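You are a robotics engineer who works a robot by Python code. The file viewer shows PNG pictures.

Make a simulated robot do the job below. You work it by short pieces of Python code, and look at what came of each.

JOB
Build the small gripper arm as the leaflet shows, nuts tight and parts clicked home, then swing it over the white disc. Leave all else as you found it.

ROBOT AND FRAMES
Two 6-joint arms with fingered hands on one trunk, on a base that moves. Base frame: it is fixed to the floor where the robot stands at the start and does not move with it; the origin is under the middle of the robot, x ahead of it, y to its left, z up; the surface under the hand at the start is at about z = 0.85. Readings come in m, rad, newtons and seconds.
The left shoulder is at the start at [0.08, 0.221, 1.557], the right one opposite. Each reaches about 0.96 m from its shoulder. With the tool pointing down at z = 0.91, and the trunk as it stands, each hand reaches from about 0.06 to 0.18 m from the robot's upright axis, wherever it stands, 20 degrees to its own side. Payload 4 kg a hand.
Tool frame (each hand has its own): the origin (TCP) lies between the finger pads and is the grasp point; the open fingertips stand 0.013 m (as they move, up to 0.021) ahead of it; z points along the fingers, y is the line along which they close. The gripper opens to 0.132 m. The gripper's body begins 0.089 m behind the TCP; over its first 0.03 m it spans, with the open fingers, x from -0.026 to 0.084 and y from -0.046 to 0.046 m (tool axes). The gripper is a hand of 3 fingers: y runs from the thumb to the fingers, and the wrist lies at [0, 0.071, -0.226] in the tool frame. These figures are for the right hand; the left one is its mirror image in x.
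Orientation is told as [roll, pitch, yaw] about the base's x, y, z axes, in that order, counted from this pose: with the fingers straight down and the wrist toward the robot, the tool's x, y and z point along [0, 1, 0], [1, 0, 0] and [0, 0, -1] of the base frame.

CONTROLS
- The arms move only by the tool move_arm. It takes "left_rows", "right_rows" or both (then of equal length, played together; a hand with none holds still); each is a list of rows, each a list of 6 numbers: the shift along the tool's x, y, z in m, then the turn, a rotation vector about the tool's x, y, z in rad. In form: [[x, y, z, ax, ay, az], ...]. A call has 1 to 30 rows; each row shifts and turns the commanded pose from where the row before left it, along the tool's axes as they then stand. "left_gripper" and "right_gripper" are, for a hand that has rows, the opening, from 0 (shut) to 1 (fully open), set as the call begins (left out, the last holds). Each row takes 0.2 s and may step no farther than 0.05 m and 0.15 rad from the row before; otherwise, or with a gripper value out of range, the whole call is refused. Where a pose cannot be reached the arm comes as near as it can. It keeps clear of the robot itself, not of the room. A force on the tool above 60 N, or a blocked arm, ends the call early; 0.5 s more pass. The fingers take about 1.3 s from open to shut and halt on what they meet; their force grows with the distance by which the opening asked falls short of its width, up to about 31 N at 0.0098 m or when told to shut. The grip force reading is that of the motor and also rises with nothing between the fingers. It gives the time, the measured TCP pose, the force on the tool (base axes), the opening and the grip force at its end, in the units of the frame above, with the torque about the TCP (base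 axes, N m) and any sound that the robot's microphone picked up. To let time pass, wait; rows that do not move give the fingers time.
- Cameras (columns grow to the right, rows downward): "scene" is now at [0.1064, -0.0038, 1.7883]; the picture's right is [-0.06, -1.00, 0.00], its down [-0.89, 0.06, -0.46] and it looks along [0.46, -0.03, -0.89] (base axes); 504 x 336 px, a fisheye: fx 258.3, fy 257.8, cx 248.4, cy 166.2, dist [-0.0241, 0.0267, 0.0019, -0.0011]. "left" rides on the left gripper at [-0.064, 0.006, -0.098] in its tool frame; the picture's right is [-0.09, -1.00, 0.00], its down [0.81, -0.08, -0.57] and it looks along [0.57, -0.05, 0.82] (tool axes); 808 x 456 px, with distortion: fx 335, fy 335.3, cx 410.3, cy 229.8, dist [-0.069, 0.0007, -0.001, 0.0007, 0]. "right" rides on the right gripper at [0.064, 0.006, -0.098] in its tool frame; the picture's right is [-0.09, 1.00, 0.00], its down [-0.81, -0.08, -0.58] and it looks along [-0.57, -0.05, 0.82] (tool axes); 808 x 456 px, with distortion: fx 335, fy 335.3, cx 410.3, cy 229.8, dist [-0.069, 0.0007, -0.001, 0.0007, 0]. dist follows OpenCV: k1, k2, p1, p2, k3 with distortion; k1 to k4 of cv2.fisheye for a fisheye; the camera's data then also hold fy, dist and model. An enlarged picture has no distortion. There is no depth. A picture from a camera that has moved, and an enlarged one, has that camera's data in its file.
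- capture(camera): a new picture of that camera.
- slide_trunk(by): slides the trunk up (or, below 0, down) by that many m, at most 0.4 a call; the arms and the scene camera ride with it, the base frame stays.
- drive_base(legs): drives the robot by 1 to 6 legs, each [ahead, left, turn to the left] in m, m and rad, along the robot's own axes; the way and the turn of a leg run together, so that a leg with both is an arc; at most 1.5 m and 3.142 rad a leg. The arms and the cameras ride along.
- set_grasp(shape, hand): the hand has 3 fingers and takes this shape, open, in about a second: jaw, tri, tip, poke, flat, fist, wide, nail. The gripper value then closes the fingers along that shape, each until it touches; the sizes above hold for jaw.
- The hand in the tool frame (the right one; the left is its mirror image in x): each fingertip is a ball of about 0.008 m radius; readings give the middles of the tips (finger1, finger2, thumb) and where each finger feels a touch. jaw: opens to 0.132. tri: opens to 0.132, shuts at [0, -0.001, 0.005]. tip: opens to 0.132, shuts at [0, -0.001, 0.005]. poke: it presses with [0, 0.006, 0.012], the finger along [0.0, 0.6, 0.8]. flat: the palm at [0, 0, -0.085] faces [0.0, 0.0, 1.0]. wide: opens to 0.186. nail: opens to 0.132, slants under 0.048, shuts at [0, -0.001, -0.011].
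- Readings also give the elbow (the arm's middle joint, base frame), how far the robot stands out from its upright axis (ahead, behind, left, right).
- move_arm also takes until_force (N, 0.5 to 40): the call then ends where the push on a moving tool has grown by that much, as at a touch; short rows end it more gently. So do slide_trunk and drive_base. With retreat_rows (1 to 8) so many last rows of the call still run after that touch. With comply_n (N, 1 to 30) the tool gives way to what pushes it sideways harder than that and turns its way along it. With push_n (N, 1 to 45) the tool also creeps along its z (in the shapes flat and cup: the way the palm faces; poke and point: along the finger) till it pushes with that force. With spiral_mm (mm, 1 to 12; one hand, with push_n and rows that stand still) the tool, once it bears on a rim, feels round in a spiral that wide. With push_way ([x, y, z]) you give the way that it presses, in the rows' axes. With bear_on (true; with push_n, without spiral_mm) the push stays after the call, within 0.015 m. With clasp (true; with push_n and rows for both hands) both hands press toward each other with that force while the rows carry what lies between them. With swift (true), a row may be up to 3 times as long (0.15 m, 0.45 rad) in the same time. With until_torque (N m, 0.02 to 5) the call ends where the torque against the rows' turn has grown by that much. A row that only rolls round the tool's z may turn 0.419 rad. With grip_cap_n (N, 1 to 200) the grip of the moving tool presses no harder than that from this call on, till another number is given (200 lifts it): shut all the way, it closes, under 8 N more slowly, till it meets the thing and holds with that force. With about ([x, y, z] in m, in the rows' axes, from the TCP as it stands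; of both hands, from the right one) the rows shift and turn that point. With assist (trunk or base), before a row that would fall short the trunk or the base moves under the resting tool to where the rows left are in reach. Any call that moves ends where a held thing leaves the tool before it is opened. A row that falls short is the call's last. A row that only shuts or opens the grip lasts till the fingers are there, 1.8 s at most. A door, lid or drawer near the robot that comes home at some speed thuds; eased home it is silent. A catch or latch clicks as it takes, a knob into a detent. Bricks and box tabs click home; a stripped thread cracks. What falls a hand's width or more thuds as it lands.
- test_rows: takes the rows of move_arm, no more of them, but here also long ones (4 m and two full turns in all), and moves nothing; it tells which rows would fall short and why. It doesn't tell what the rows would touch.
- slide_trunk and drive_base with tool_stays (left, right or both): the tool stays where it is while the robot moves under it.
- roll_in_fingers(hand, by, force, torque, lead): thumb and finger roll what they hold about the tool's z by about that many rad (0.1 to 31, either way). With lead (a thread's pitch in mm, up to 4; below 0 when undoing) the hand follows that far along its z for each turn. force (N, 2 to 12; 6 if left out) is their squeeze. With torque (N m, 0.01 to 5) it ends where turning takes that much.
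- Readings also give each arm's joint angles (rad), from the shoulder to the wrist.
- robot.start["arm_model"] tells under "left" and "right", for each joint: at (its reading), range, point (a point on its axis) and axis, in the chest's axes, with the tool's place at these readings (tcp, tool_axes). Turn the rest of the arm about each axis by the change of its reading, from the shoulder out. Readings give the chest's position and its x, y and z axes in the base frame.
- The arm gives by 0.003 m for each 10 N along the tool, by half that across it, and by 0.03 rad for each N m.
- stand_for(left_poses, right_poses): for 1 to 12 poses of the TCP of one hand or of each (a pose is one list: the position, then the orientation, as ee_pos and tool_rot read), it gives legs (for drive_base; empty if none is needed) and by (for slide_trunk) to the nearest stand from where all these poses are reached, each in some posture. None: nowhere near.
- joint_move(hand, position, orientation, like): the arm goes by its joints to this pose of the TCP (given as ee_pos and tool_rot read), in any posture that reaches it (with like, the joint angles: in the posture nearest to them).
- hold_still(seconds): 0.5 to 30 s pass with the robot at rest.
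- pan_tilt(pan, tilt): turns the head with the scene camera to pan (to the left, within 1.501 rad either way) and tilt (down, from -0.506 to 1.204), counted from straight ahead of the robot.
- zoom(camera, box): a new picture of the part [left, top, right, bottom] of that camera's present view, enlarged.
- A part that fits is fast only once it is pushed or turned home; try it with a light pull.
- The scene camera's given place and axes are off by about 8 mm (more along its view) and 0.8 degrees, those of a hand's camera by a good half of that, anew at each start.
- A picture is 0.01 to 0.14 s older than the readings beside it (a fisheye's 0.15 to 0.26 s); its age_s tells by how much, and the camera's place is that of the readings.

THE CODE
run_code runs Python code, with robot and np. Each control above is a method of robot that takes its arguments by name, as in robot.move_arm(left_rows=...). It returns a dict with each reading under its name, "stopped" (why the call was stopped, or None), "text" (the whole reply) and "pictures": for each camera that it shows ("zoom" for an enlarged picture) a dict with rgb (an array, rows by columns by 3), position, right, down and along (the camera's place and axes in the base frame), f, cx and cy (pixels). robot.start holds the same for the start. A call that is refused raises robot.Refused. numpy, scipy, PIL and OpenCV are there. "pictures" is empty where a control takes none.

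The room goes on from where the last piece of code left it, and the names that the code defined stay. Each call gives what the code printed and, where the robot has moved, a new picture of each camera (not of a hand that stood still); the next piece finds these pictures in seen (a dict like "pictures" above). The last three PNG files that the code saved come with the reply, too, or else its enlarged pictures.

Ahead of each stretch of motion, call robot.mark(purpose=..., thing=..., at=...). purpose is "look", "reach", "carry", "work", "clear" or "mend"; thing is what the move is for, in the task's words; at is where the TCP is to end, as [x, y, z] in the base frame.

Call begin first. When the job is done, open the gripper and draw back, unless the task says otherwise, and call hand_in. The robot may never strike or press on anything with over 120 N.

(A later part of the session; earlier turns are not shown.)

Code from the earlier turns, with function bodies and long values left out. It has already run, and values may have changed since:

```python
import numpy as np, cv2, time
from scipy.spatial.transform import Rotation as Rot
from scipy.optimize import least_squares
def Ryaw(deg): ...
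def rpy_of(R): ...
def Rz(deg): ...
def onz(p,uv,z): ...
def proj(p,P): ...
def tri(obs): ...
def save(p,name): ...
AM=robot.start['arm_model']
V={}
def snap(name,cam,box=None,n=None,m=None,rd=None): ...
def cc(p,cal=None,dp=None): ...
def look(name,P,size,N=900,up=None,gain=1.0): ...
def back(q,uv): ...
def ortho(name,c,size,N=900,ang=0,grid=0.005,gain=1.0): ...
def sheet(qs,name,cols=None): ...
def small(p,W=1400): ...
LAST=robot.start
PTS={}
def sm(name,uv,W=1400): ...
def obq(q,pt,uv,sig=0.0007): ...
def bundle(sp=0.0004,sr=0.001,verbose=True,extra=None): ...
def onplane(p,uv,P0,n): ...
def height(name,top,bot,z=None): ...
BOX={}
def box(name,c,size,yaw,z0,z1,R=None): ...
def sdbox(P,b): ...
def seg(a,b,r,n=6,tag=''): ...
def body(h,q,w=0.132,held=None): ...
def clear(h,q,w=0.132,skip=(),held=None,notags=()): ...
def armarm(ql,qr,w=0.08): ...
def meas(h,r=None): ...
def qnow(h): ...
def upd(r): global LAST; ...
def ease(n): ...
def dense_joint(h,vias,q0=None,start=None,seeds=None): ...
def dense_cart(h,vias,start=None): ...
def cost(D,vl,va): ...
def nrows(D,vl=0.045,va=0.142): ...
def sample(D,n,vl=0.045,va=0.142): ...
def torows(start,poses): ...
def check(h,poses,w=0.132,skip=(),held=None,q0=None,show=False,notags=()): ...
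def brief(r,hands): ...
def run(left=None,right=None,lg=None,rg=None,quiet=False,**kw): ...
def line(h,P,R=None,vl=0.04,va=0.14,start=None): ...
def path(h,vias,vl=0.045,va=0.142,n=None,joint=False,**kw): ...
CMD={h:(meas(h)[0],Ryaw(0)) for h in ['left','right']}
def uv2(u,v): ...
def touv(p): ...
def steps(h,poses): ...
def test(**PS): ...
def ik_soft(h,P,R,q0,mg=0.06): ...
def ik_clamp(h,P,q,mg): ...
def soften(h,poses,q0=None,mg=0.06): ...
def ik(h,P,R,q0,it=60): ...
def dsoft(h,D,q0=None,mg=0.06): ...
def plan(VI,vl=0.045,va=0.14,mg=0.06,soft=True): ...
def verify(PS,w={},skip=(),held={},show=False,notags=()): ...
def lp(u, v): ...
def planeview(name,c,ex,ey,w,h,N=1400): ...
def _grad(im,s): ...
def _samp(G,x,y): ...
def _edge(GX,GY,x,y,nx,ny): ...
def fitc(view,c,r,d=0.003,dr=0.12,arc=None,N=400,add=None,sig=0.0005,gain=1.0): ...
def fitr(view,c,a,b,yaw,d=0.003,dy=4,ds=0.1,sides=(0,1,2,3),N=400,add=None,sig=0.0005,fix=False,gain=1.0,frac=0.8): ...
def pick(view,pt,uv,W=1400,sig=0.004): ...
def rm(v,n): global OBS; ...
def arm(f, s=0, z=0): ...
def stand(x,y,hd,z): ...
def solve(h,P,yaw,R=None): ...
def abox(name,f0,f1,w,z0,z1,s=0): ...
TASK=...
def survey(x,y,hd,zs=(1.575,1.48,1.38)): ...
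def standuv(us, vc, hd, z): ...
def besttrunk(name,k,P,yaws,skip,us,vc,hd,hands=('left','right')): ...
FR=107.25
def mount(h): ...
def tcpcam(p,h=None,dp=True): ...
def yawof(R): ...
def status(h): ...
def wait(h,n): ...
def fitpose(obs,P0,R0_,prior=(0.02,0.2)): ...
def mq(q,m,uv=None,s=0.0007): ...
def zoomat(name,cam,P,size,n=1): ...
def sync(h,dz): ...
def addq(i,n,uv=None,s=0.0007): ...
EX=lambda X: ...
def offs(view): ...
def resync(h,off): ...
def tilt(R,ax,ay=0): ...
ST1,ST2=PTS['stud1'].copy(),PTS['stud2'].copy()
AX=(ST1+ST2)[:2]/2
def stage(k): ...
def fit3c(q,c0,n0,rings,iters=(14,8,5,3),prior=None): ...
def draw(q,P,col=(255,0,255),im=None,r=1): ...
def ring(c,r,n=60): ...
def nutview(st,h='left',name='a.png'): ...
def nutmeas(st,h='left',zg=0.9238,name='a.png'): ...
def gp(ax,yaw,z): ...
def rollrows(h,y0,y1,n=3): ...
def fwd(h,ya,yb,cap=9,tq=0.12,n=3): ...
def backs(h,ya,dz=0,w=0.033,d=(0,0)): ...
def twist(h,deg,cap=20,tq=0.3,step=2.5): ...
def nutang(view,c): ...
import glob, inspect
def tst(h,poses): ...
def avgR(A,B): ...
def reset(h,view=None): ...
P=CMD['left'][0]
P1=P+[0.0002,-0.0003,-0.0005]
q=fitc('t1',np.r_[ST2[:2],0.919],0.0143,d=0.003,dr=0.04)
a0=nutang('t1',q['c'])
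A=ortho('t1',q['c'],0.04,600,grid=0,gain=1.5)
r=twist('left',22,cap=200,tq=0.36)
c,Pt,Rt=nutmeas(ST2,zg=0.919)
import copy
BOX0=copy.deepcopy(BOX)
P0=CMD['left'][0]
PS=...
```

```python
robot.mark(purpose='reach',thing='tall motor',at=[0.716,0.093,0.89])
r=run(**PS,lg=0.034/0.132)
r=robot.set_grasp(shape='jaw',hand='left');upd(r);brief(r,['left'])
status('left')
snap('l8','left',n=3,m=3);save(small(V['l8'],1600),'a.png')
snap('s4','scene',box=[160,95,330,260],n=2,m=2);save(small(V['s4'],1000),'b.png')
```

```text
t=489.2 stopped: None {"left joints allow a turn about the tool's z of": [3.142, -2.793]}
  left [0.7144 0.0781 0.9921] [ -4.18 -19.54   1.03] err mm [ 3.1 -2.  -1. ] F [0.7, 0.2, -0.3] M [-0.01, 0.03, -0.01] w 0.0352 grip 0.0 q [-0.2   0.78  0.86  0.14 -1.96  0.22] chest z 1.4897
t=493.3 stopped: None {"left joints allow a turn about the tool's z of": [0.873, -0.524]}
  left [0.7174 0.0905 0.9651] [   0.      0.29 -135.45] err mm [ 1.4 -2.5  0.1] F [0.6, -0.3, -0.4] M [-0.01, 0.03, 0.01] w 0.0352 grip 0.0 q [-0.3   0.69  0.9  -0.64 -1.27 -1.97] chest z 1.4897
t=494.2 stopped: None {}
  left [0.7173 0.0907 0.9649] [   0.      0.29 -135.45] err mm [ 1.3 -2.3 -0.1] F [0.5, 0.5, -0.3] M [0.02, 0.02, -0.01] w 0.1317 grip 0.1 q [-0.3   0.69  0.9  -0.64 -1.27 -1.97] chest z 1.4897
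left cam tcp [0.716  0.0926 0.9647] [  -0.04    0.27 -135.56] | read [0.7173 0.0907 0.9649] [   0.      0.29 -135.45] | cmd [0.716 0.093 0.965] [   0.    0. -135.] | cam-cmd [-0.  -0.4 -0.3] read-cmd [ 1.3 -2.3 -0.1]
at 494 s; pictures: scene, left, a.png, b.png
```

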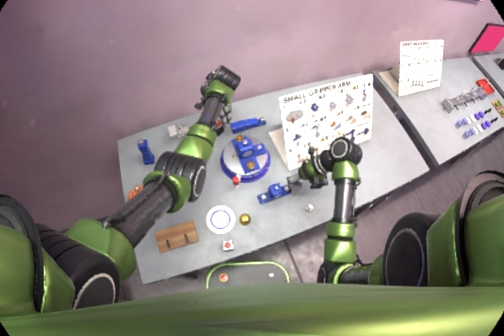

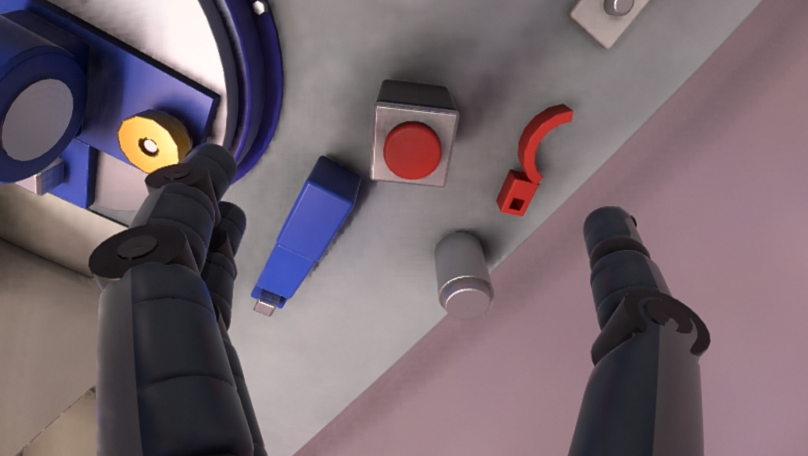

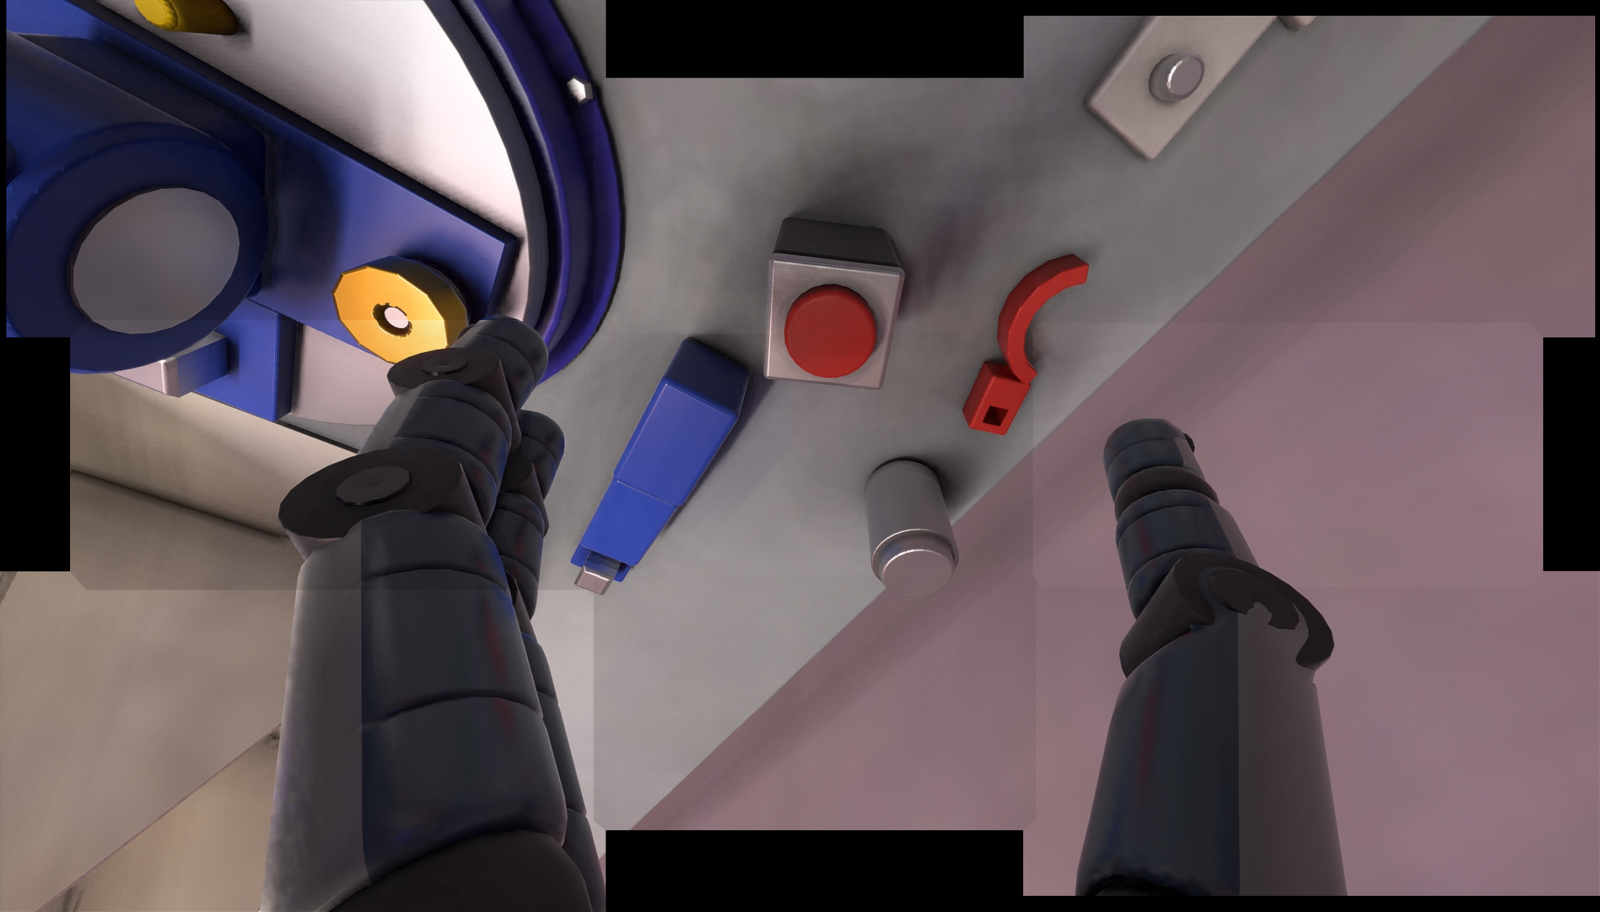

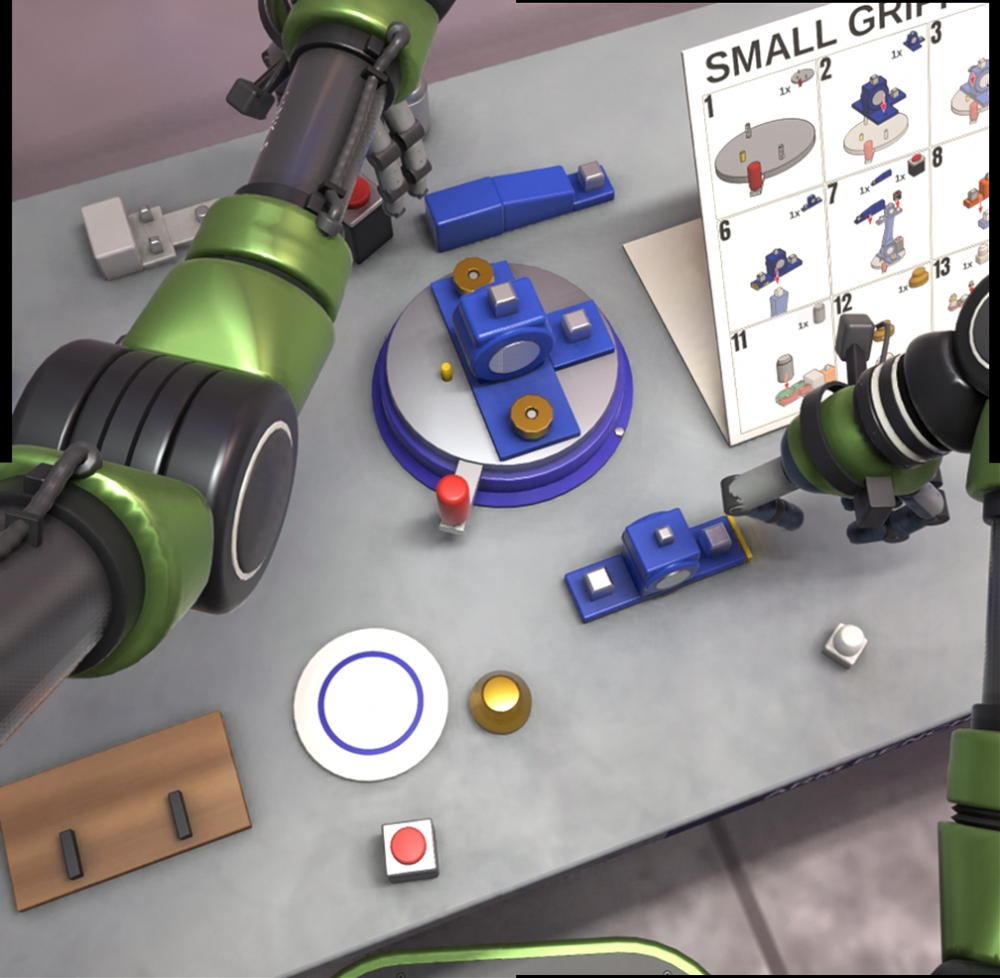

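```python
def tri_fit(fn,views,c,n=3,**kw):
    """a feature fitted in several views on a level plane whose height is found by triangulation"""
    c=np.array(c,float)
    for it in range(n):
        Q=[fn(v,c,**kw) for v in views];X,e=tri([(cc(v),back(q,q['uv'])) for v,q in zip(views,Q)]);c=X
    print('tri',X,(e*1000).round(2),[(round(q['r']*1000,2) if 'r' in q else (round(q['a']*1000,1),round(q['b']*1000,1),round(q['yaw'],1))) for q in Q]);return X,Q
c0=onz(cc('l8'),sm('l8',(831,331),1600),0.91);print(c0)
X,Q1=tri_fit(fitc,['l8','s0'],c0,r=0.0135,d=0.004,dr=0.15)
X2,Q2=tri_fit(fitr,['l8','s0'],X-[0,0,0.005],a=0.036,b=0.036,yaw=45,d=0.003,ds=0.15)
sheet(Q1+Q2,'a.png',4)
sheet([look('l8',X2-[0,0,0.02],0.1,600,gain=1.5),look('s0',X2-[0,0,0.02],0.1,600,gain=1.5)],'b.png')
```

```text
[0.7109 0.095  0.91  ]
tri [0.7119 0.0938 0.9107] [0.68 0.68] [np.float64(14.27), np.float64(14.95)]
tri [0.7128 0.0936 0.9044] [0.39 0.39] [(np.float64(38.4), np.float64(38.0), np.float64(43.6)), (np.float64(41.5), np.float64(40.7), np.float64(43.6))]
at 494 s; pictures: a.png, b.png
```

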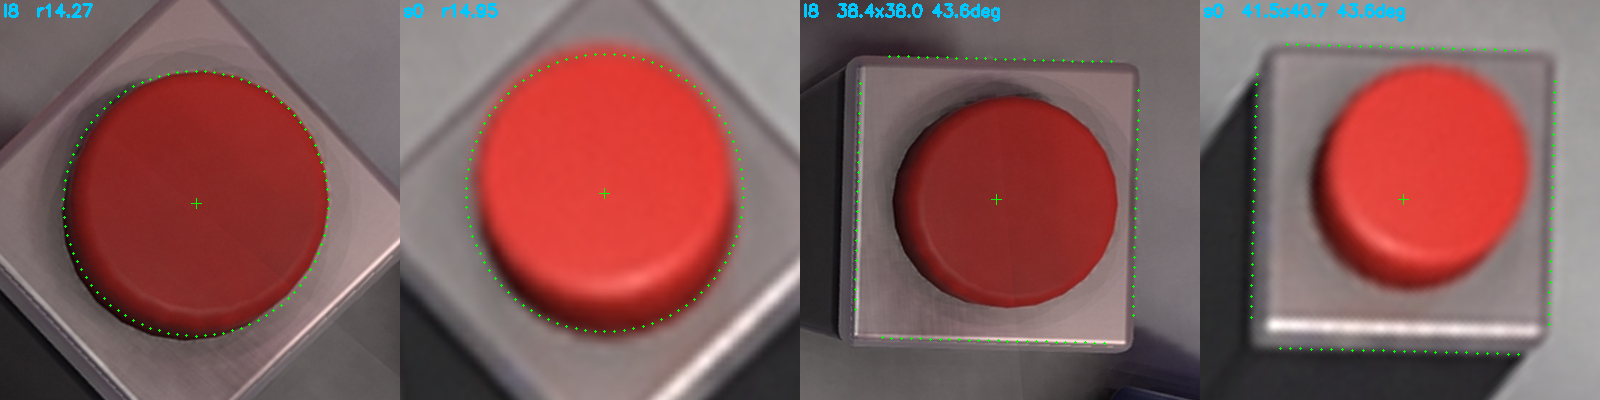

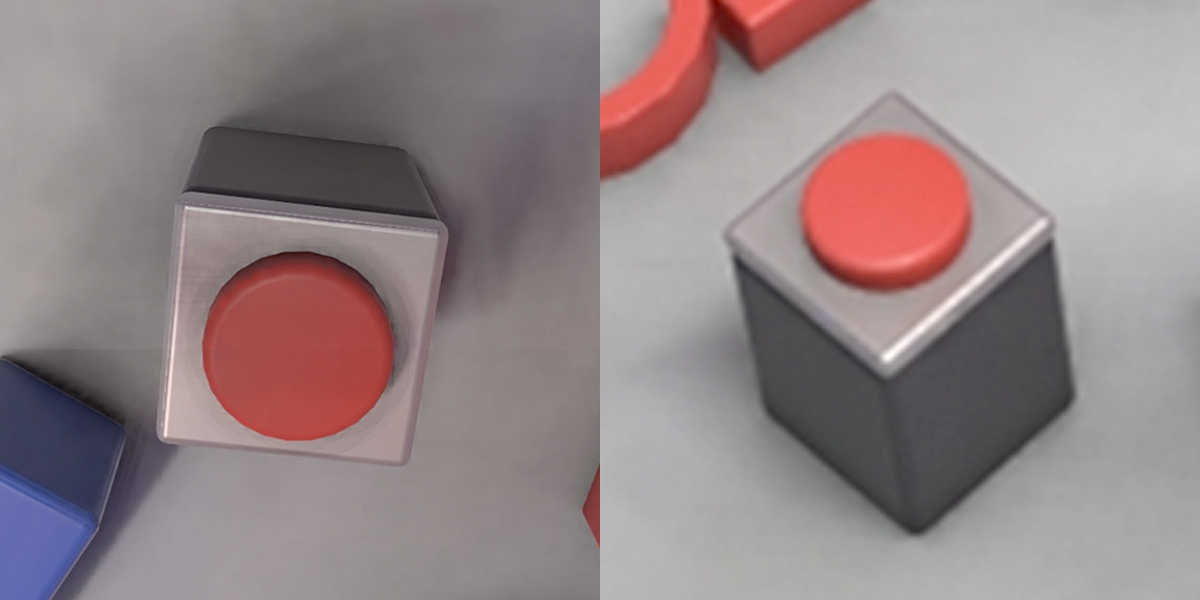

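```python
src='''
def rect(a,b,z,c=(0,0),sides=(0,1,2,3)):
    """edges of a level rectangle in a part's axes; sides 0:+x 1:+y 2:-x 3:-y"""
    x,y=c;C=[(x+a/2,y-b/2,z),(x+a/2,y+b/2,z),(x-a/2,y+b/2,z),(x-a/2,y-b/2,z)];return [(C[k],C[(k+1)%4]) for k in sides]
def circ(r,z,c=(0,0),a0=0,a1=360,n=24):
    t=np.radians(np.linspace(a0,a1,n+1));p=np.c_[c[0]+r*np.cos(t),c[1]+r*np.sin(t),z+0*t];return list(zip(p[:-1],p[1:]))
def cuboid(a,b,z0,z1,c=(0,0)):
    A=rect(a,b,z0,c);B=rect(a,b,z1,c);return A+B+[(p[0],q[0]) for p,q in zip(A,B)]
def spts(segs,step=0.001,trim=0):
    X=[];T=[]
    for a,b in segs:
        a=np.array(a,float);b=np.array(b,float);L=np.linalg.norm(b-a);tr=trim if L>4*trim else 0;n=max(1,int((L-2*tr)/step))
        for t in (tr+(np.arange(n)+.5)/n*(L-2*tr))/L:X.append(a+(b-a)*t);T.append((b-a)/L)
    return np.array(X),np.array(T)
def wire(view,items,c=None,size=0.08,N=800,gain=1.3,step=0.001):
    """items: (segs,P,R[,colour]) drawn over an enlarged view"""
    W=[(spts(i[0],step)[0]@i[2].T+i[1],i[3] if len(i)>3 else (0,255,0)) for i in items]
    q=look(view,W[0][0].mean(0) if c is None else c,size,N,gain=gain);im=q['rgb'].copy()
    for X,col in W:
        for u in proj(q,X):
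            if np.all(np.abs(u)<5000):cv2.circle(im,(int(round(u[0]*4)),int(round(u[1]*4))),4,col,-1,cv2.LINE_AA,2)
    q['raw']=q['rgb'];q['rgb']=im;return q
def fitedges(obs,P0,R0_,free=(1,1,1,0,0,1),wd=(0.002,0.001,0.0006),par=None,prior=(0.01,0.2),say=True,trim=0.002):
    """obs: (view, segs or function of par); moves the pose (and par) till the edges lie on the picture's gradients"""
    P=np.array(P0,float);R=R0_.copy();fr=np.flatnonzero(free);par=np.array([] if par is None else par,float);par0=par.copy();G={};S=lambda s,p:s(p) if callable(s) else s
    for w in wd:
        D=[]
        for k,(v,s) in enumerate(obs):
            sg=S(s,par);ns=[max(1,int(np.linalg.norm(np.subtract(b,a))/0.0012)) for a,b in sg]
            def pts(sg,ns=ns):
                X=[];T=[]
                for (a,b),n in zip(sg,ns):
                    a=np.array(a,float);b=np.array(b,float);L=np.linalg.norm(b-a);tr=trim/L if n>6 else 0;t=tr+(np.arange(n)+.5)/n*(1-2*tr);X.append(a+(b-a)*t[:,None]);T.append(np.tile((b-a)/L,(n,1)))
                return np.vstack(X),np.vstack(T)
            X,T=pts(sg);Xw=X@R.T+P
            if k not in G:
                c=(Xw.max(0)+Xw.min(0))/2;size=2.2*np.linalg.norm(Xw-c,axis=1).max()+0.012;q=look(v,c,size,900);p=cc(v);px=np.linalg.norm(c-p['position'])/p['f']/(size/900);G[k]=(q,_grad(q['rgb'],max(1,0.8*px)),size/900)
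            q,(GX,GY),sc=G[k];u=proj(q,Xw);t=proj(q,Xw+T@R.T*0.001)-u;n=np.c_[-t[:,1],t[:,0]];n/=np.linalg.norm(n,axis=1)[:,None]
            o=np.linspace(-w,w,41)/sc;XX=u[:,:1]+n[:,:1]*o;YY=u[:,1:]+n[:,1:]*o
            E=_edge(GX,GY,XX,YY,np.broadcast_to(n[:,:1],XX.shape),np.broadcast_to(n[:,1:],XX.shape));j=(E*(1-0.3*(o/o[-1])**2)).argmax(1);I=np.arange(len(j))
            D.append((q,s,pts,np.c_[XX[I,j],YY[I,j]],n,np.minimum(1,E[I,j]/np.median(E[I,j])),sc))
        def pose(x):
            d=np.zeros(6);d[fr]=x[:len(fr)];return P+d[:3],Rot.from_rotvec(d[3:]).as_matrix()@R,par+x[len(fr):]
        def f(x):
            p,r,pa=pose(x);out=[]
            for q,s,pts,e,n,wt,sc in D:out.append(wt*((proj(q,pts(S(s,pa))[0]@r.T+p)-e)*n).sum(1)*sc/0.0002)
            return np.r_[np.concatenate(out),(p-P0)/prior[0],Rot.from_matrix(r@R0_.T).as_rotvec()/prior[1],(pa-par0)/0.003]
        s_=least_squares(f,np.zeros(len(fr)+len(par)),x_scale=0.001,loss='cauchy');P,R,par=pose(s_.x)
    if say:print('fit',P,'rpy',Rot.from_matrix(R).as_euler('xyz',degrees=True).round(2),'par',(par*1000).round(2),'rms mm %.2f'%(np.sqrt(np.median(s_.fun**2))*0.2))
    return P,R,par
'''
open('lib13.py','w').write(src);exec(src)
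ZT=0.852
Pm,Rm,pa=fitedges([('l8',lambda p:rect(p[0],p[0],p[1]-0.002,sides=(0,1,2,3))+rect(p[2],p[2],0,sides=(1,))),('s0',lambda p:rect(p[0],p[0],p[1]-0.0005,sides=(0,3))+rect(p[2],p[2],0,sides=(1,2)))],[0.7127,0.094,ZT],Rz(43.6),free=(1,1,0,0,0,1),par=[0.040,0.054,0.038])
sg=rect(pa[0],pa[0],pa[1]-0.001)+cuboid(pa[2],pa[2],0,pa[1]-0.004)
sheet([wire(v,[(sg,Pm,Rm)],size=0.09,N=700) for v in('l8','s0')],'a.png')
Rg=Ryaw(-136.4)
for uv,z in[((735,415),0.888),((667,378),0.888),((748,372),ZT),((692,339),ZT)]:
    X=onz(cc('l8'),sm('l8',uv,1600),z);print(X,Rg.T@(X-Pm))
```

```text
fit [0.7129 0.0934 0.852 ] rpy [ 0.    0.   43.49] par [38.38 55.44 38.94] rms mm 0.07
[0.7202 0.0401 0.888 ] [ 0.0437  0.0315 -0.036 ]
[0.6934 0.0324 0.888 ] [ 0.0307  0.0562 -0.036 ]
[0.7204 0.0407 0.852 ] [0.0433 0.0309 0.    ]
[0.6945 0.0335 0.852 ] [0.0307 0.0546 0.    ]
at 494 s; pictures: a.png
```

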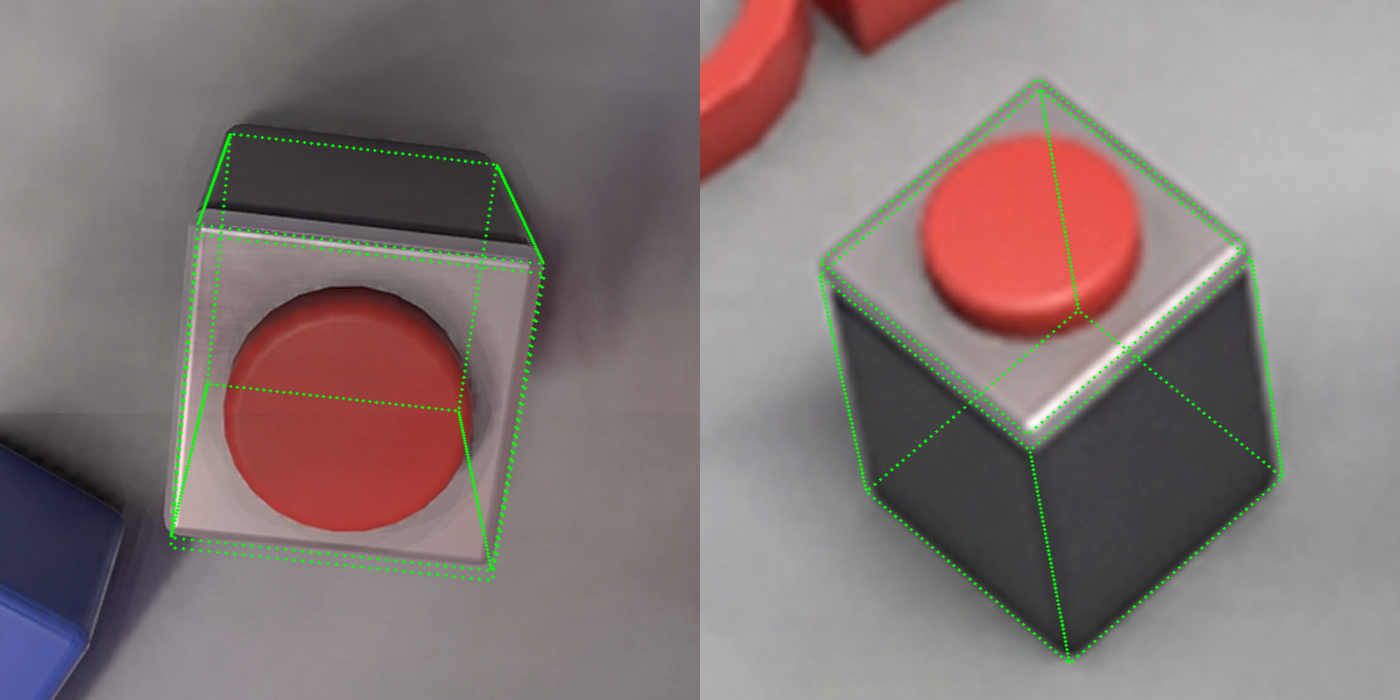

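```python
reset('left','l8');Pc=CMD['left'][0]
Pg=np.array([0.7123,0.0942,0.8885]);Rg=Ryaw(-136.4)
PS=plan({'left':[(np.r_[Pg[:2],0.945],Rg),(Pg,Rg)]},vl=0.016);PS['left']=wait('left',1)+PS['left']
verify(PS,w={'left':0.058},skip=('motorA','table'))
r=run(**PS,lg=0.058/0.132)
P,R=status('left')
zoomat('t1','left',np.r_[Pg[:2],0.904],0.07);P,R=tcpcam('t1');q=fitr('t1',np.r_[Pg[:2],0.9045],0.038,0.038,43.5);print(R.T@(q['c']-P),q['yaw'],q['a'],q['b']);save(q,'a.png')
```

```text
left 8 rows; joint margin 0.43, largest joint step 0.10 bad [] clearance (0.01, 'forearm', 'tip', 7) end q [-0.29  0.8   0.46 -0.72 -1.   -1.77]
arm to arm 0.2495 [(np.float64(0.0156), np.float64(0.0106))]
every row is in reach
t=498.2 stopped: None {"left joints allow a turn about the tool's z of": [0.873, 0.0]}
  left [0.7142 0.0917 0.8894] [   0.06   -0.34 -136.65] err mm [ 1.9 -2.5  0.9] F [-0.5, 0.1, 0.4] M [-0.02, 0.03, -0.04] w 0.0576 grip 0.1 q [-0.29  0.77  0.53 -0.7  -1.03 -1.8 ] chest z 1.4897
left cam tcp [0.7138 0.0926 0.8884] [   0.09   -0.35 -136.73] | read [0.7142 0.0917 0.8894] [   0.06   -0.34 -136.65] | cmd [0.7123 0.0942 0.8885] [   0.     0.  -136.4] | cam-cmd [ 1.5 -1.6 -0.1] read-cmd [ 1.9 -2.5  0.9]
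[-0.0032  0.0006 -0.0161] 43.39946054484508 0.039491003430416435 0.038860848449938326
at 498 s; pictures: scene, left, a.png
```

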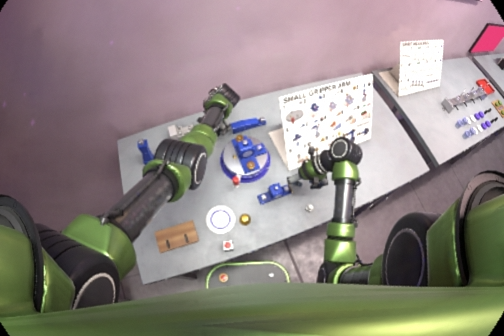

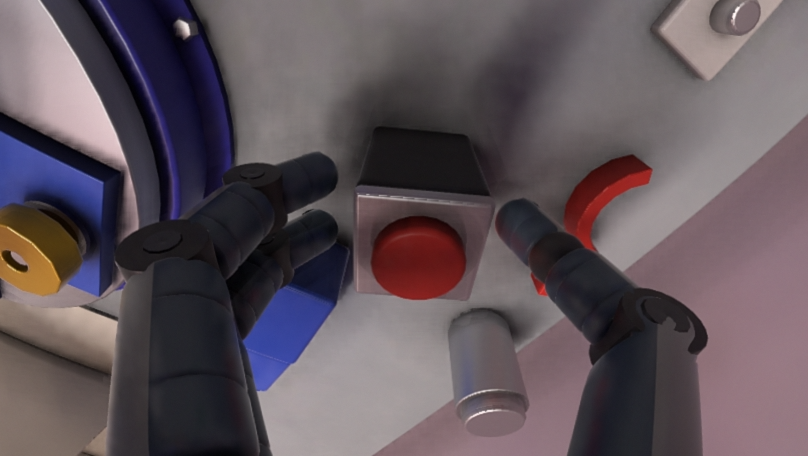

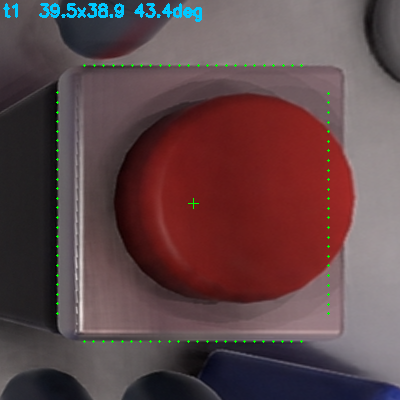

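```python
Pg,Rg=CMD['left'];Pg=Pg+Rg@[-0.0008,0,0]
r=run(left=[(Pg,Rg)]*4,lg=0.0,grip_cap_n=200);print(r['left_fingertips'])
zoomat('l9','left',np.r_[Pg[:2],0.895],0.075);P,R=tcpcam('l9')
sheet([look('l9',np.r_[Pg[:2],0.89],0.075,900,gain=1.6)],'a.png')
```

```text
t=500.2 stopped: None {'left_mean force': [0.38, -0.39, 0.27], 'left_touch': [[-0.0118, 0.0208, 0.004], [0.0126, 0.0206, 0.0049], [0.0002, -0.0191, 0.003]], 'right_mean force': [-0.1, -0.17, 0.13], "left joints allow a turn about the tool's z of": [0.873, -0.175]}
  left [0.7137 0.092  0.8891] [   0.06   -0.52 -136.71] err mm [ 2.  -2.8  0.6] F [0.9, 0.0, -0.7] M [0.02, 0.02, 0.0] w 0.0353 grip 31.3 q [-0.29  0.76  0.54 -0.7  -1.03 -1.8 ] chest z 1.4897
[[-0.0119, 0.0261, 0.0044], [0.0116, 0.0253, 0.0046], [-0.0007, -0.0249, 0.0033]]
at 500 s; pictures: scene, left, a.png
```

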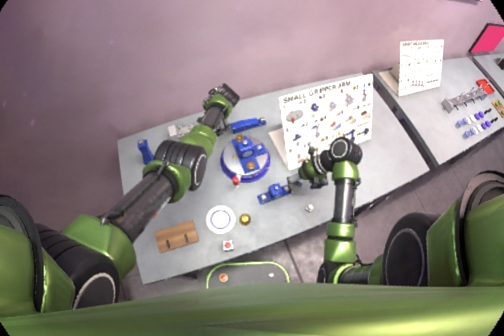

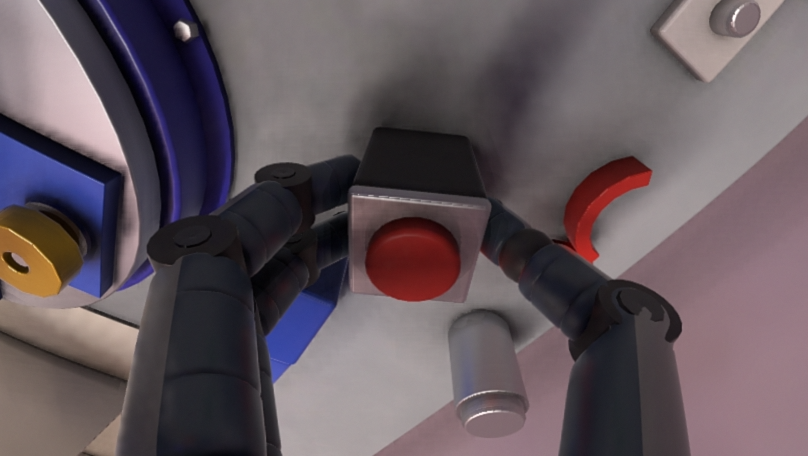

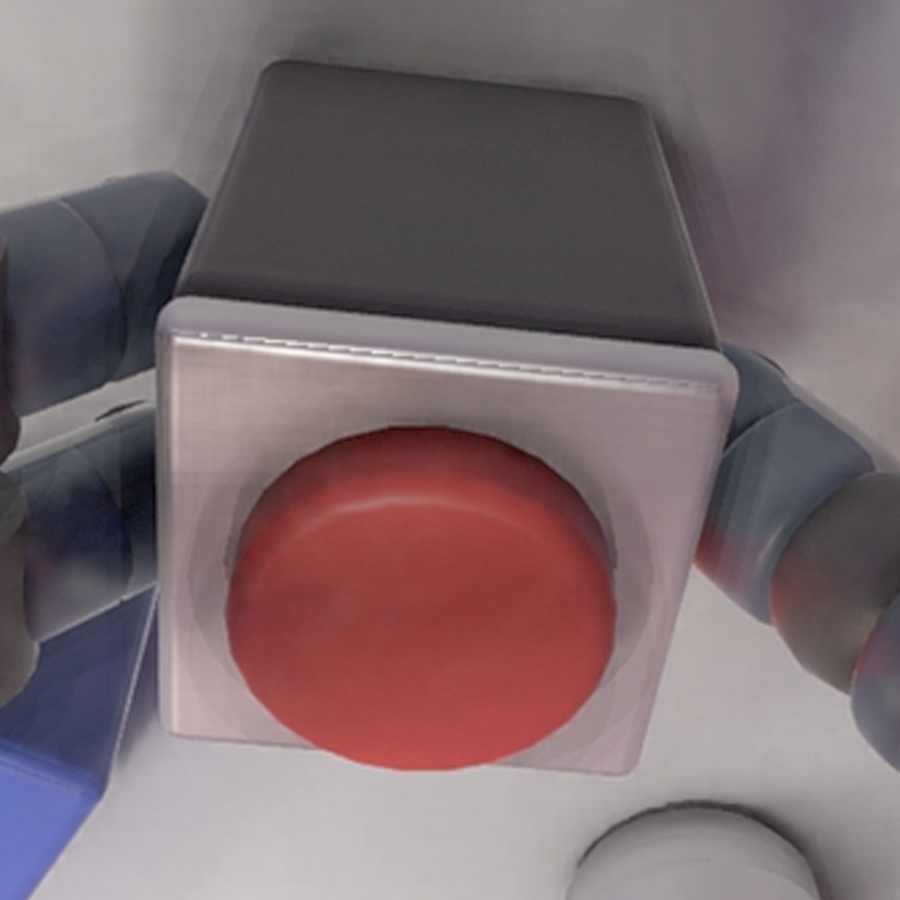

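```python
def motseg(p):
    a,h,b,t=p;e=0.0005
    return [((a/2,-a/2+.002,h-e),(a/2,a/2-.002,h-e)),((-a/2,-a/2+.002,h-e),(-a/2,a/2-.002,h-e)),((-a/2+.002,-a/2,h-e),(a/2-.002,-a/2,h-e)),((-a/2+.002,a/2,h-t),(a/2-.002,a/2,h-t)),((-b/2+.002,b/2,e),(b/2-.002,b/2,e)),((b/2,b/2-.0015,.002),(b/2,b/2-.0015,h-.006)),((-b/2,b/2-.0015,.002),(-b/2,b/2-.0015,h-.006))]
Pm,Rm,paA=fitedges([('t1',motseg)],[0.7128,0.0935,ZT],Rz(43.5),free=(1,1,0,0,0,1),par=[0.0395,0.053,0.039,0.004],wd=(0.0015,0.0008,0.0005))
Pm2,Rm2,_=fitedges([('l9',motseg(paA))],Pm,Rm,free=(1,1,1,1,1,1),wd=(0.002,0.001,0.0005))
sheet([wire('t1',[(motseg(paA),Pm,Rm)],size=0.075,N=700,gain=1.6),wire('l9',[(motseg(paA),Pm2,Rm2)],size=0.075,N=700,gain=1.6)],'a.png')
def intool(view,P,R): Pt,Rt=tcpcam(view);return Rt.T@(P-Pt),Rt.T@R
HA=intool('l9',Pm2,Rm2);print(HA[0],np.degrees(Rot.from_matrix(HA[1]).as_rotvec()))
TAB=arm(-0.056,0,0.902);print(TAB,{k:v for k,v in PTS.items()})
BOX.pop('motorA',None)
Pc=CMD['left'][0];Rp=Ryaw(FR+90)
PS=plan({'left':[(Pc+[0,0,0.04],Ryaw(-136.4)),(np.array([0.69,0.03,0.99]),Ryaw(-146)),(np.array([0.635,-0.045,1.005]),Ryaw(-158)),(np.r_[TAB[:2]+[0.004,0],0.99],Rp),(np.r_[TAB[:2],0.972],Rp)]},vl=0.03)
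PS['left']+=[PS['left'][-1]]
heldA=[([x,y,z],0.008) for x in(-.012,.012) for y in(-.012,.012) for z in(0.029,0.0)]
verify(PS,w={'left':0.04},skip=('table',),held={'left':heldA},show=True)
```

```text
fit [0.712  0.0937 0.852 ] rpy [ 0.    0.   43.28] par [39.05 53.88 39.02  3.42] rms mm 0.03
fit [0.7119 0.0939 0.8523] rpy [-0.06 -1.8  43.49] par [] rms mm 0.05
[-0.0018  0.0001  0.0358] [-125.9281  126.395     2.3988]
[ 0.5886 -0.0668  0.902 ] {'ghole': array([0.6459, 0.1899, 0.8648]), 'rpeg': array([0.735 , 0.217 , 0.8619]), 'opeg': array([0.4614, 0.4116, 0.8772]), 'nut1': array([0.2729, 0.2921, 0.873 ]), 'colb': array([0.5759, 0.3545, 0.8534]), 'epeg1': array([ 0.4064, -0.071 ,  0.8789]), 'epeg0': array([ 0.4201, -0.1126,  0.923 ]), 'stud2': array([ 0.5148, -0.0309,  0.9174]), 'leafc': array([ 0.5128, -0.1775,  0.8546]), 'w1': array([0.3106, 0.1956, 0.8592]), 'w2': array([0.2717, 0.1819, 0.8592]), 'nut2': array([0.2922, 0.2307, 0.873 ]), 'motB': array([0.2387, 0.0611, 0.8883]), 'lid': array([ 0.3315, -0.0008,  0.8767]), 'disc': array([0.3364, 0.0861, 0.8557]), 'shole': array([ 0.4501, -0.3042,  0.8569]), 'speg0': array([ 0.4702, -0.3609,  0.9404]), 'speg1': array([ 0.4171, -0.3792,  0.8748]), 'epeg2': array([ 0.4337, -0.1543,  0.8789]), 'stud1': array([0.6291, 0.0043, 0.9174])}
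0 [0.7117 0.0948 0.8942] [   0.    0. -136.] [-0.29  0.77  0.54 -0.7  -1.04 -1.8 ] True 0.5 (0.0157, 'forearm', 'tip')
1 [0.7117 0.0948 0.9115] [   0.    0. -136.] [-0.29  0.73  0.66 -0.67 -1.1  -1.87] True 0.63 (0.0206, 'forearm', 'tip')
2 [0.7112 0.0928 0.9385] [   0.    0. -137.] [-0.29  0.69  0.81 -0.64 -1.19 -1.94] True 0.77 (0.0269, 'forearm', 'held')
3 [0.7063 0.0762 0.9611] [   0.    0. -139.] [-0.32  0.67  0.92 -0.62 -1.25 -2.01] True 0.76 (0.0351, 'forearm', 'held')
4 [0.6993 0.0541 0.978 ] [   0.    0. -142.] [-0.35  0.65  0.99 -0.6  -1.28 -2.06] True 0.72 (0.049, 'forearm', 'held')
5 [0.6899 0.0299 0.99  ] [   0.    0. -146.] [-0.39  0.64  1.05 -0.59 -1.31 -2.11] True 0.7 (0.0572, 'studs', 'held')
6 [0.6768 0.0054 0.9971] [   0.    0. -150.] [-0.44  0.62  1.11 -0.57 -1.32 -2.15] True 0.68 (0.0498, 'studs', 'held')
7 [ 0.6609 -0.0179  1.0021] [   0.    0. -153.] [-0.48  0.6   1.16 -0.56 -1.34 -2.19] True 0.67 (0.0352, 'm_sh', 'tip')
8 [ 0.6418 -0.0392  1.0048] [   0.    0. -157.] [-0.52  0.56  1.22 -0.55 -1.36 -2.22] True 0.65 (0.0163, 'm_sh', 'held')
9 [ 0.6185 -0.0555  1.0026] [   0.    0. -160.] [-0.56  0.52  1.29 -0.54 -1.37 -2.24] True 0.64 (0.0059, 'm_sh', 'held')
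10 [ 0.5955 -0.0662  0.9931] [   0.    0. -163.] [-0.6   0.47  1.35 -0.54 -1.37 -2.25] True 0.64 (0.0065, 'm_sh', 'held')
11 [ 0.5891 -0.0668  0.9777] [   0.    0. -163.] [-0.61  0.45  1.33 -0.55 -1.34 -2.23] True 0.66 (0.0052, 'm_sh', 'held')
12 [ 0.5886 -0.0668  0.972 ] [   0.    0. -163.] [-0.61  0.45  1.32 -0.55 -1.33 -2.22] True 0.68 (0.005, 'm_sh', 'held')
13 [ 0.5886 -0.0668  0.972 ] [   0.    0. -163.] [-0.61  0.45  1.32 -0.55 -1.33 -2.22] True 0.68 (0.005, 'm_sh', 'held')
left 14 rows; joint margin 0.50, largest joint step 0.14 bad [] clearance (0.005, 'm_sh', 'held', 12) end q [-0.61  0.45  1.32 -0.55 -1.33 -2.22]
arm to arm 0.1053 [(np.float64(0.0287), np.float64(0.065))]
every row is in reach
at 500 s; pictures: scene, a.png
```

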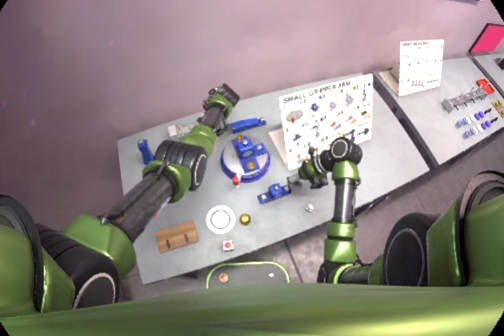

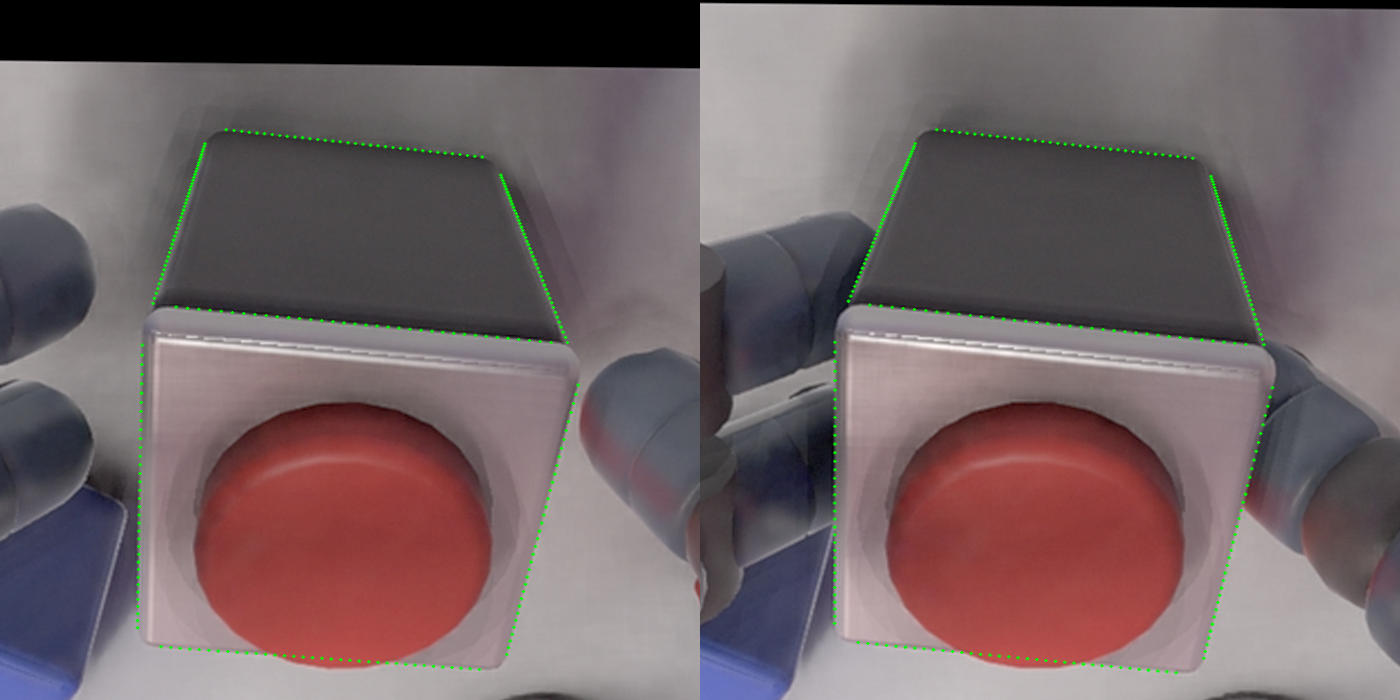

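```python
def toolfor(H,P,R):
    """pose of the TCP that puts the held part (H: its pose in the tool) at P,R"""
    Rt=R@H[1].T;return np.asarray(P,float)-Rt@H[0],Rt
Pp,Rp=toolfor(HA,TAB+[0,0,0.038],Rz(FR-90));print(Pp,np.degrees(rpy_of(Rp)))
PS=plan({'left':[(Pc+[0,0,0.04],Ryaw(-136.4)),(np.array([0.69,0.03,0.997]),Ryaw(-146)),(np.array([0.635,-0.05,1.017]),Ryaw(-158)),(np.r_[Pp[:2]+[0.002,-0.002],1.005],Rp),(Pp,Rp)]},vl=0.03)
PS['left']+=[PS['left'][-1]]
verify(PS,w={'left':0.04},skip=('table',),held={'left':heldA})
robot.mark(purpose='carry',thing='tall motor',at=[0.589,-0.067,0.938])
r=run(**PS);print(r['left_fingertips']);status('left')
snap('l10','left',box=[230,0,600,340],n=2,m=3);save(small(V['l10'],1100),'a.png')
```

```text
[ 0.5905 -0.0681  0.9757] [   0.0209   -2.1953 -162.9625]
left 15 rows; joint margin 0.50, largest joint step 0.14 bad [] clearance (0.0068, 'm_sh', 'held', 13) end q [-0.59  0.47  1.3  -0.51 -1.35 -2.24]
arm to arm 0.1023 [(np.float64(0.0279), np.float64(0.06))]
every row is in reach
t=503.8 stopped: None {'left_touch': [[-0.0115, 0.021, 0.0055], [0.0116, 0.0209, 0.0054], [0.0001, -0.0191, 0.0037]], "left joints allow a turn about the tool's z of": [0.698, -1.571]}
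  left [ 0.5928 -0.0702  0.9767] [   0.06   -2.29 -163.12] err mm [ 2.3 -2.1  1. ] F [0.5, 0.0, -1.9] M [0.01, -0.01, -0.01] w 0.0354 grip 31.0 q [-0.6   0.47  1.31 -0.51 -1.36 -2.25] chest z 1.4879
[[-0.0119, 0.0261, 0.0044], [0.0116, 0.0253, 0.0046], [-0.0007, -0.0249, 0.0033]]
left cam tcp [ 0.5917 -0.069   0.9762] [   0.08   -2.2  -163.13] | read [ 0.5928 -0.0702  0.9767] [   0.06   -2.29 -163.12] | cmd [ 0.5905 -0.0681  0.9757] [   0.02   -2.2  -162.96] | cam-cmd [ 1.2 -1.   0.5] read-cmd [ 2.3 -2.1  1. ]
at 504 s; pictures: scene, left, a.png
```

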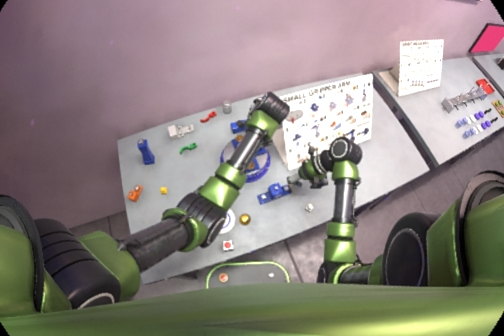

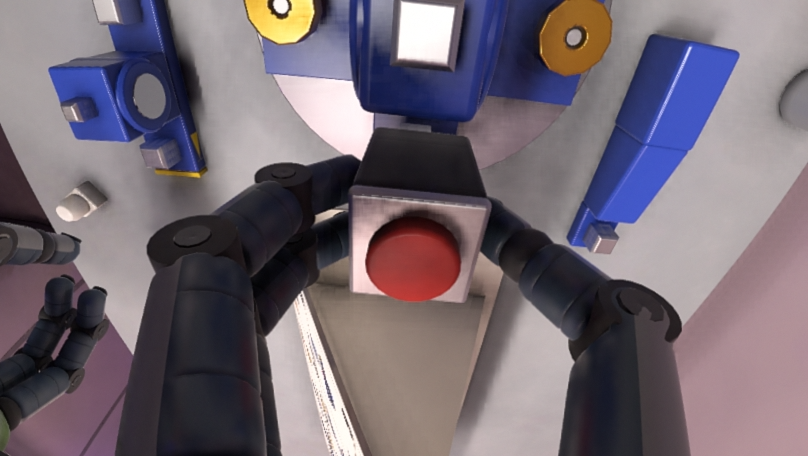

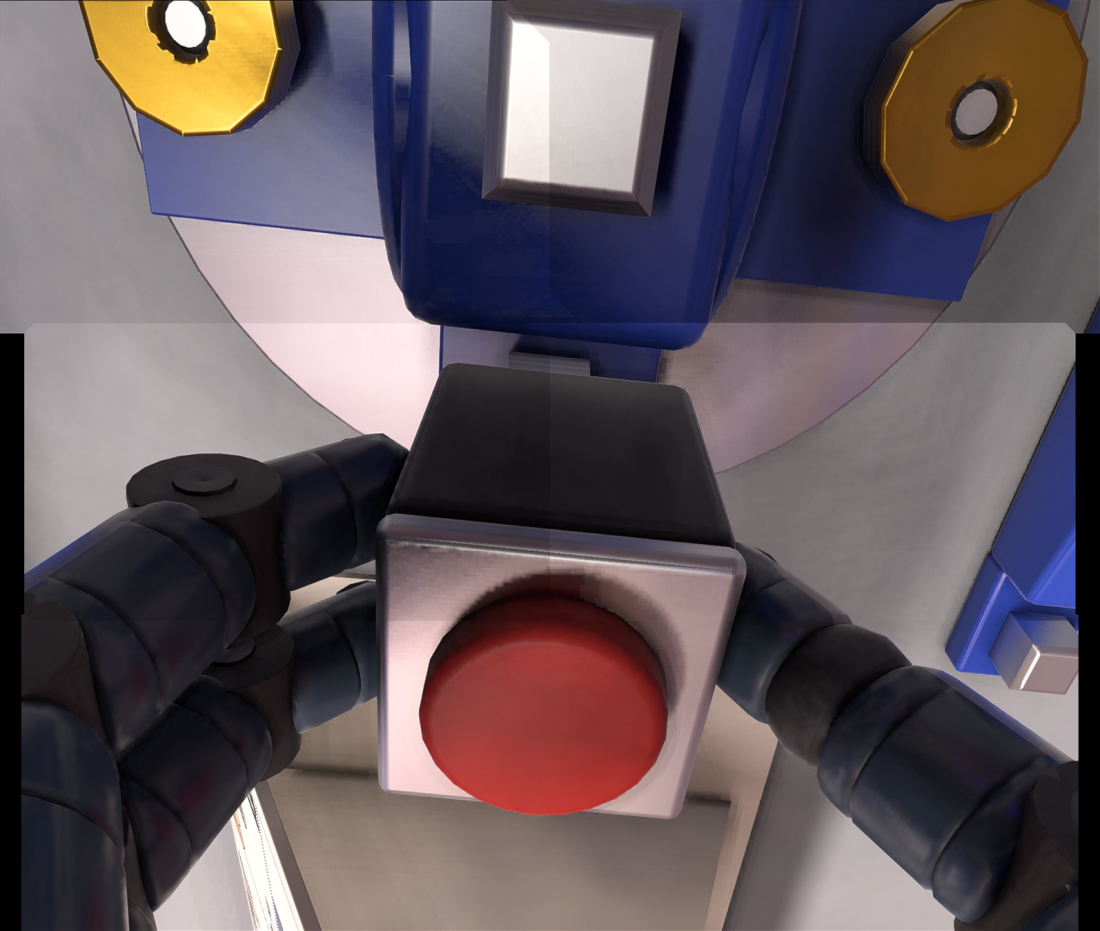

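```python
def pegtop(z,c=(0,0),a=0.0125,sides=(0,1,2,3)): return rect(a,a,z,c,sides)
shs=lambda p:pegtop(0.9855,a=p[0])+rect(p[1],p[1],0.902,(p[2],0),sides=(0,))+circ(0.003,0.9174,(0,0.0598))+circ(0.003,0.9174,(0,-0.0598))+[((p[2]+p[1]/2,s*p[1]/2,0.9025),(p[2]+p[1]/2,s*p[1]/2,0.9085)) for s in(1,-1)]
Ps,Rs,ps=fitedges([('l10',shs)],np.r_[AX,0],Rz(FR),free=(1,1,1,0,0,1),par=[0.0125,0.016,-0.056],wd=(0.0015,0.0008,0.0005),trim=0.001)
Pt,Rt=tcpcam('l10');Pm,Rm,_=fitedges([('l10',motseg(paA))],Pt+Rt@HA[0],Rt@HA[1],free=(1,1,1,1,1,1),wd=(0.0015,0.0008,0.0005))
HA=intool('l10',Pm,Rm);print(HA[0])
tg=Ps+Rs@[ps[2],0,0.902];print('target',tg,'motor',Pm,'d mm',(tg-Pm)*1000,'in model axes',Rs.T@(tg-Pm)*1000)
save(wire('l10',[(shs(ps),Ps,Rs),(motseg(paA),Pm,Rm,(255,0,255))],size=0.15,N=1300,gain=1.5),'a.png')
```

```text
fit [ 0.5706 -0.0129 -0.0004] rpy [  0.     0.   107.18] par [ 13.7   14.34 -55.86] rms mm 0.05
fit [ 0.5898 -0.0681  0.9402] rpy [-0.24  0.26 17.02] par [] rms mm 0.05
[-0.0015  0.0001  0.036 ]
target [ 0.5871 -0.0663  0.9016] motor [ 0.5898 -0.0681  0.9402] d mm [ -2.6655   1.7829 -38.6642] in model axes [  2.4906   2.02   -38.6642]
at 504 s; pictures: a.png
```

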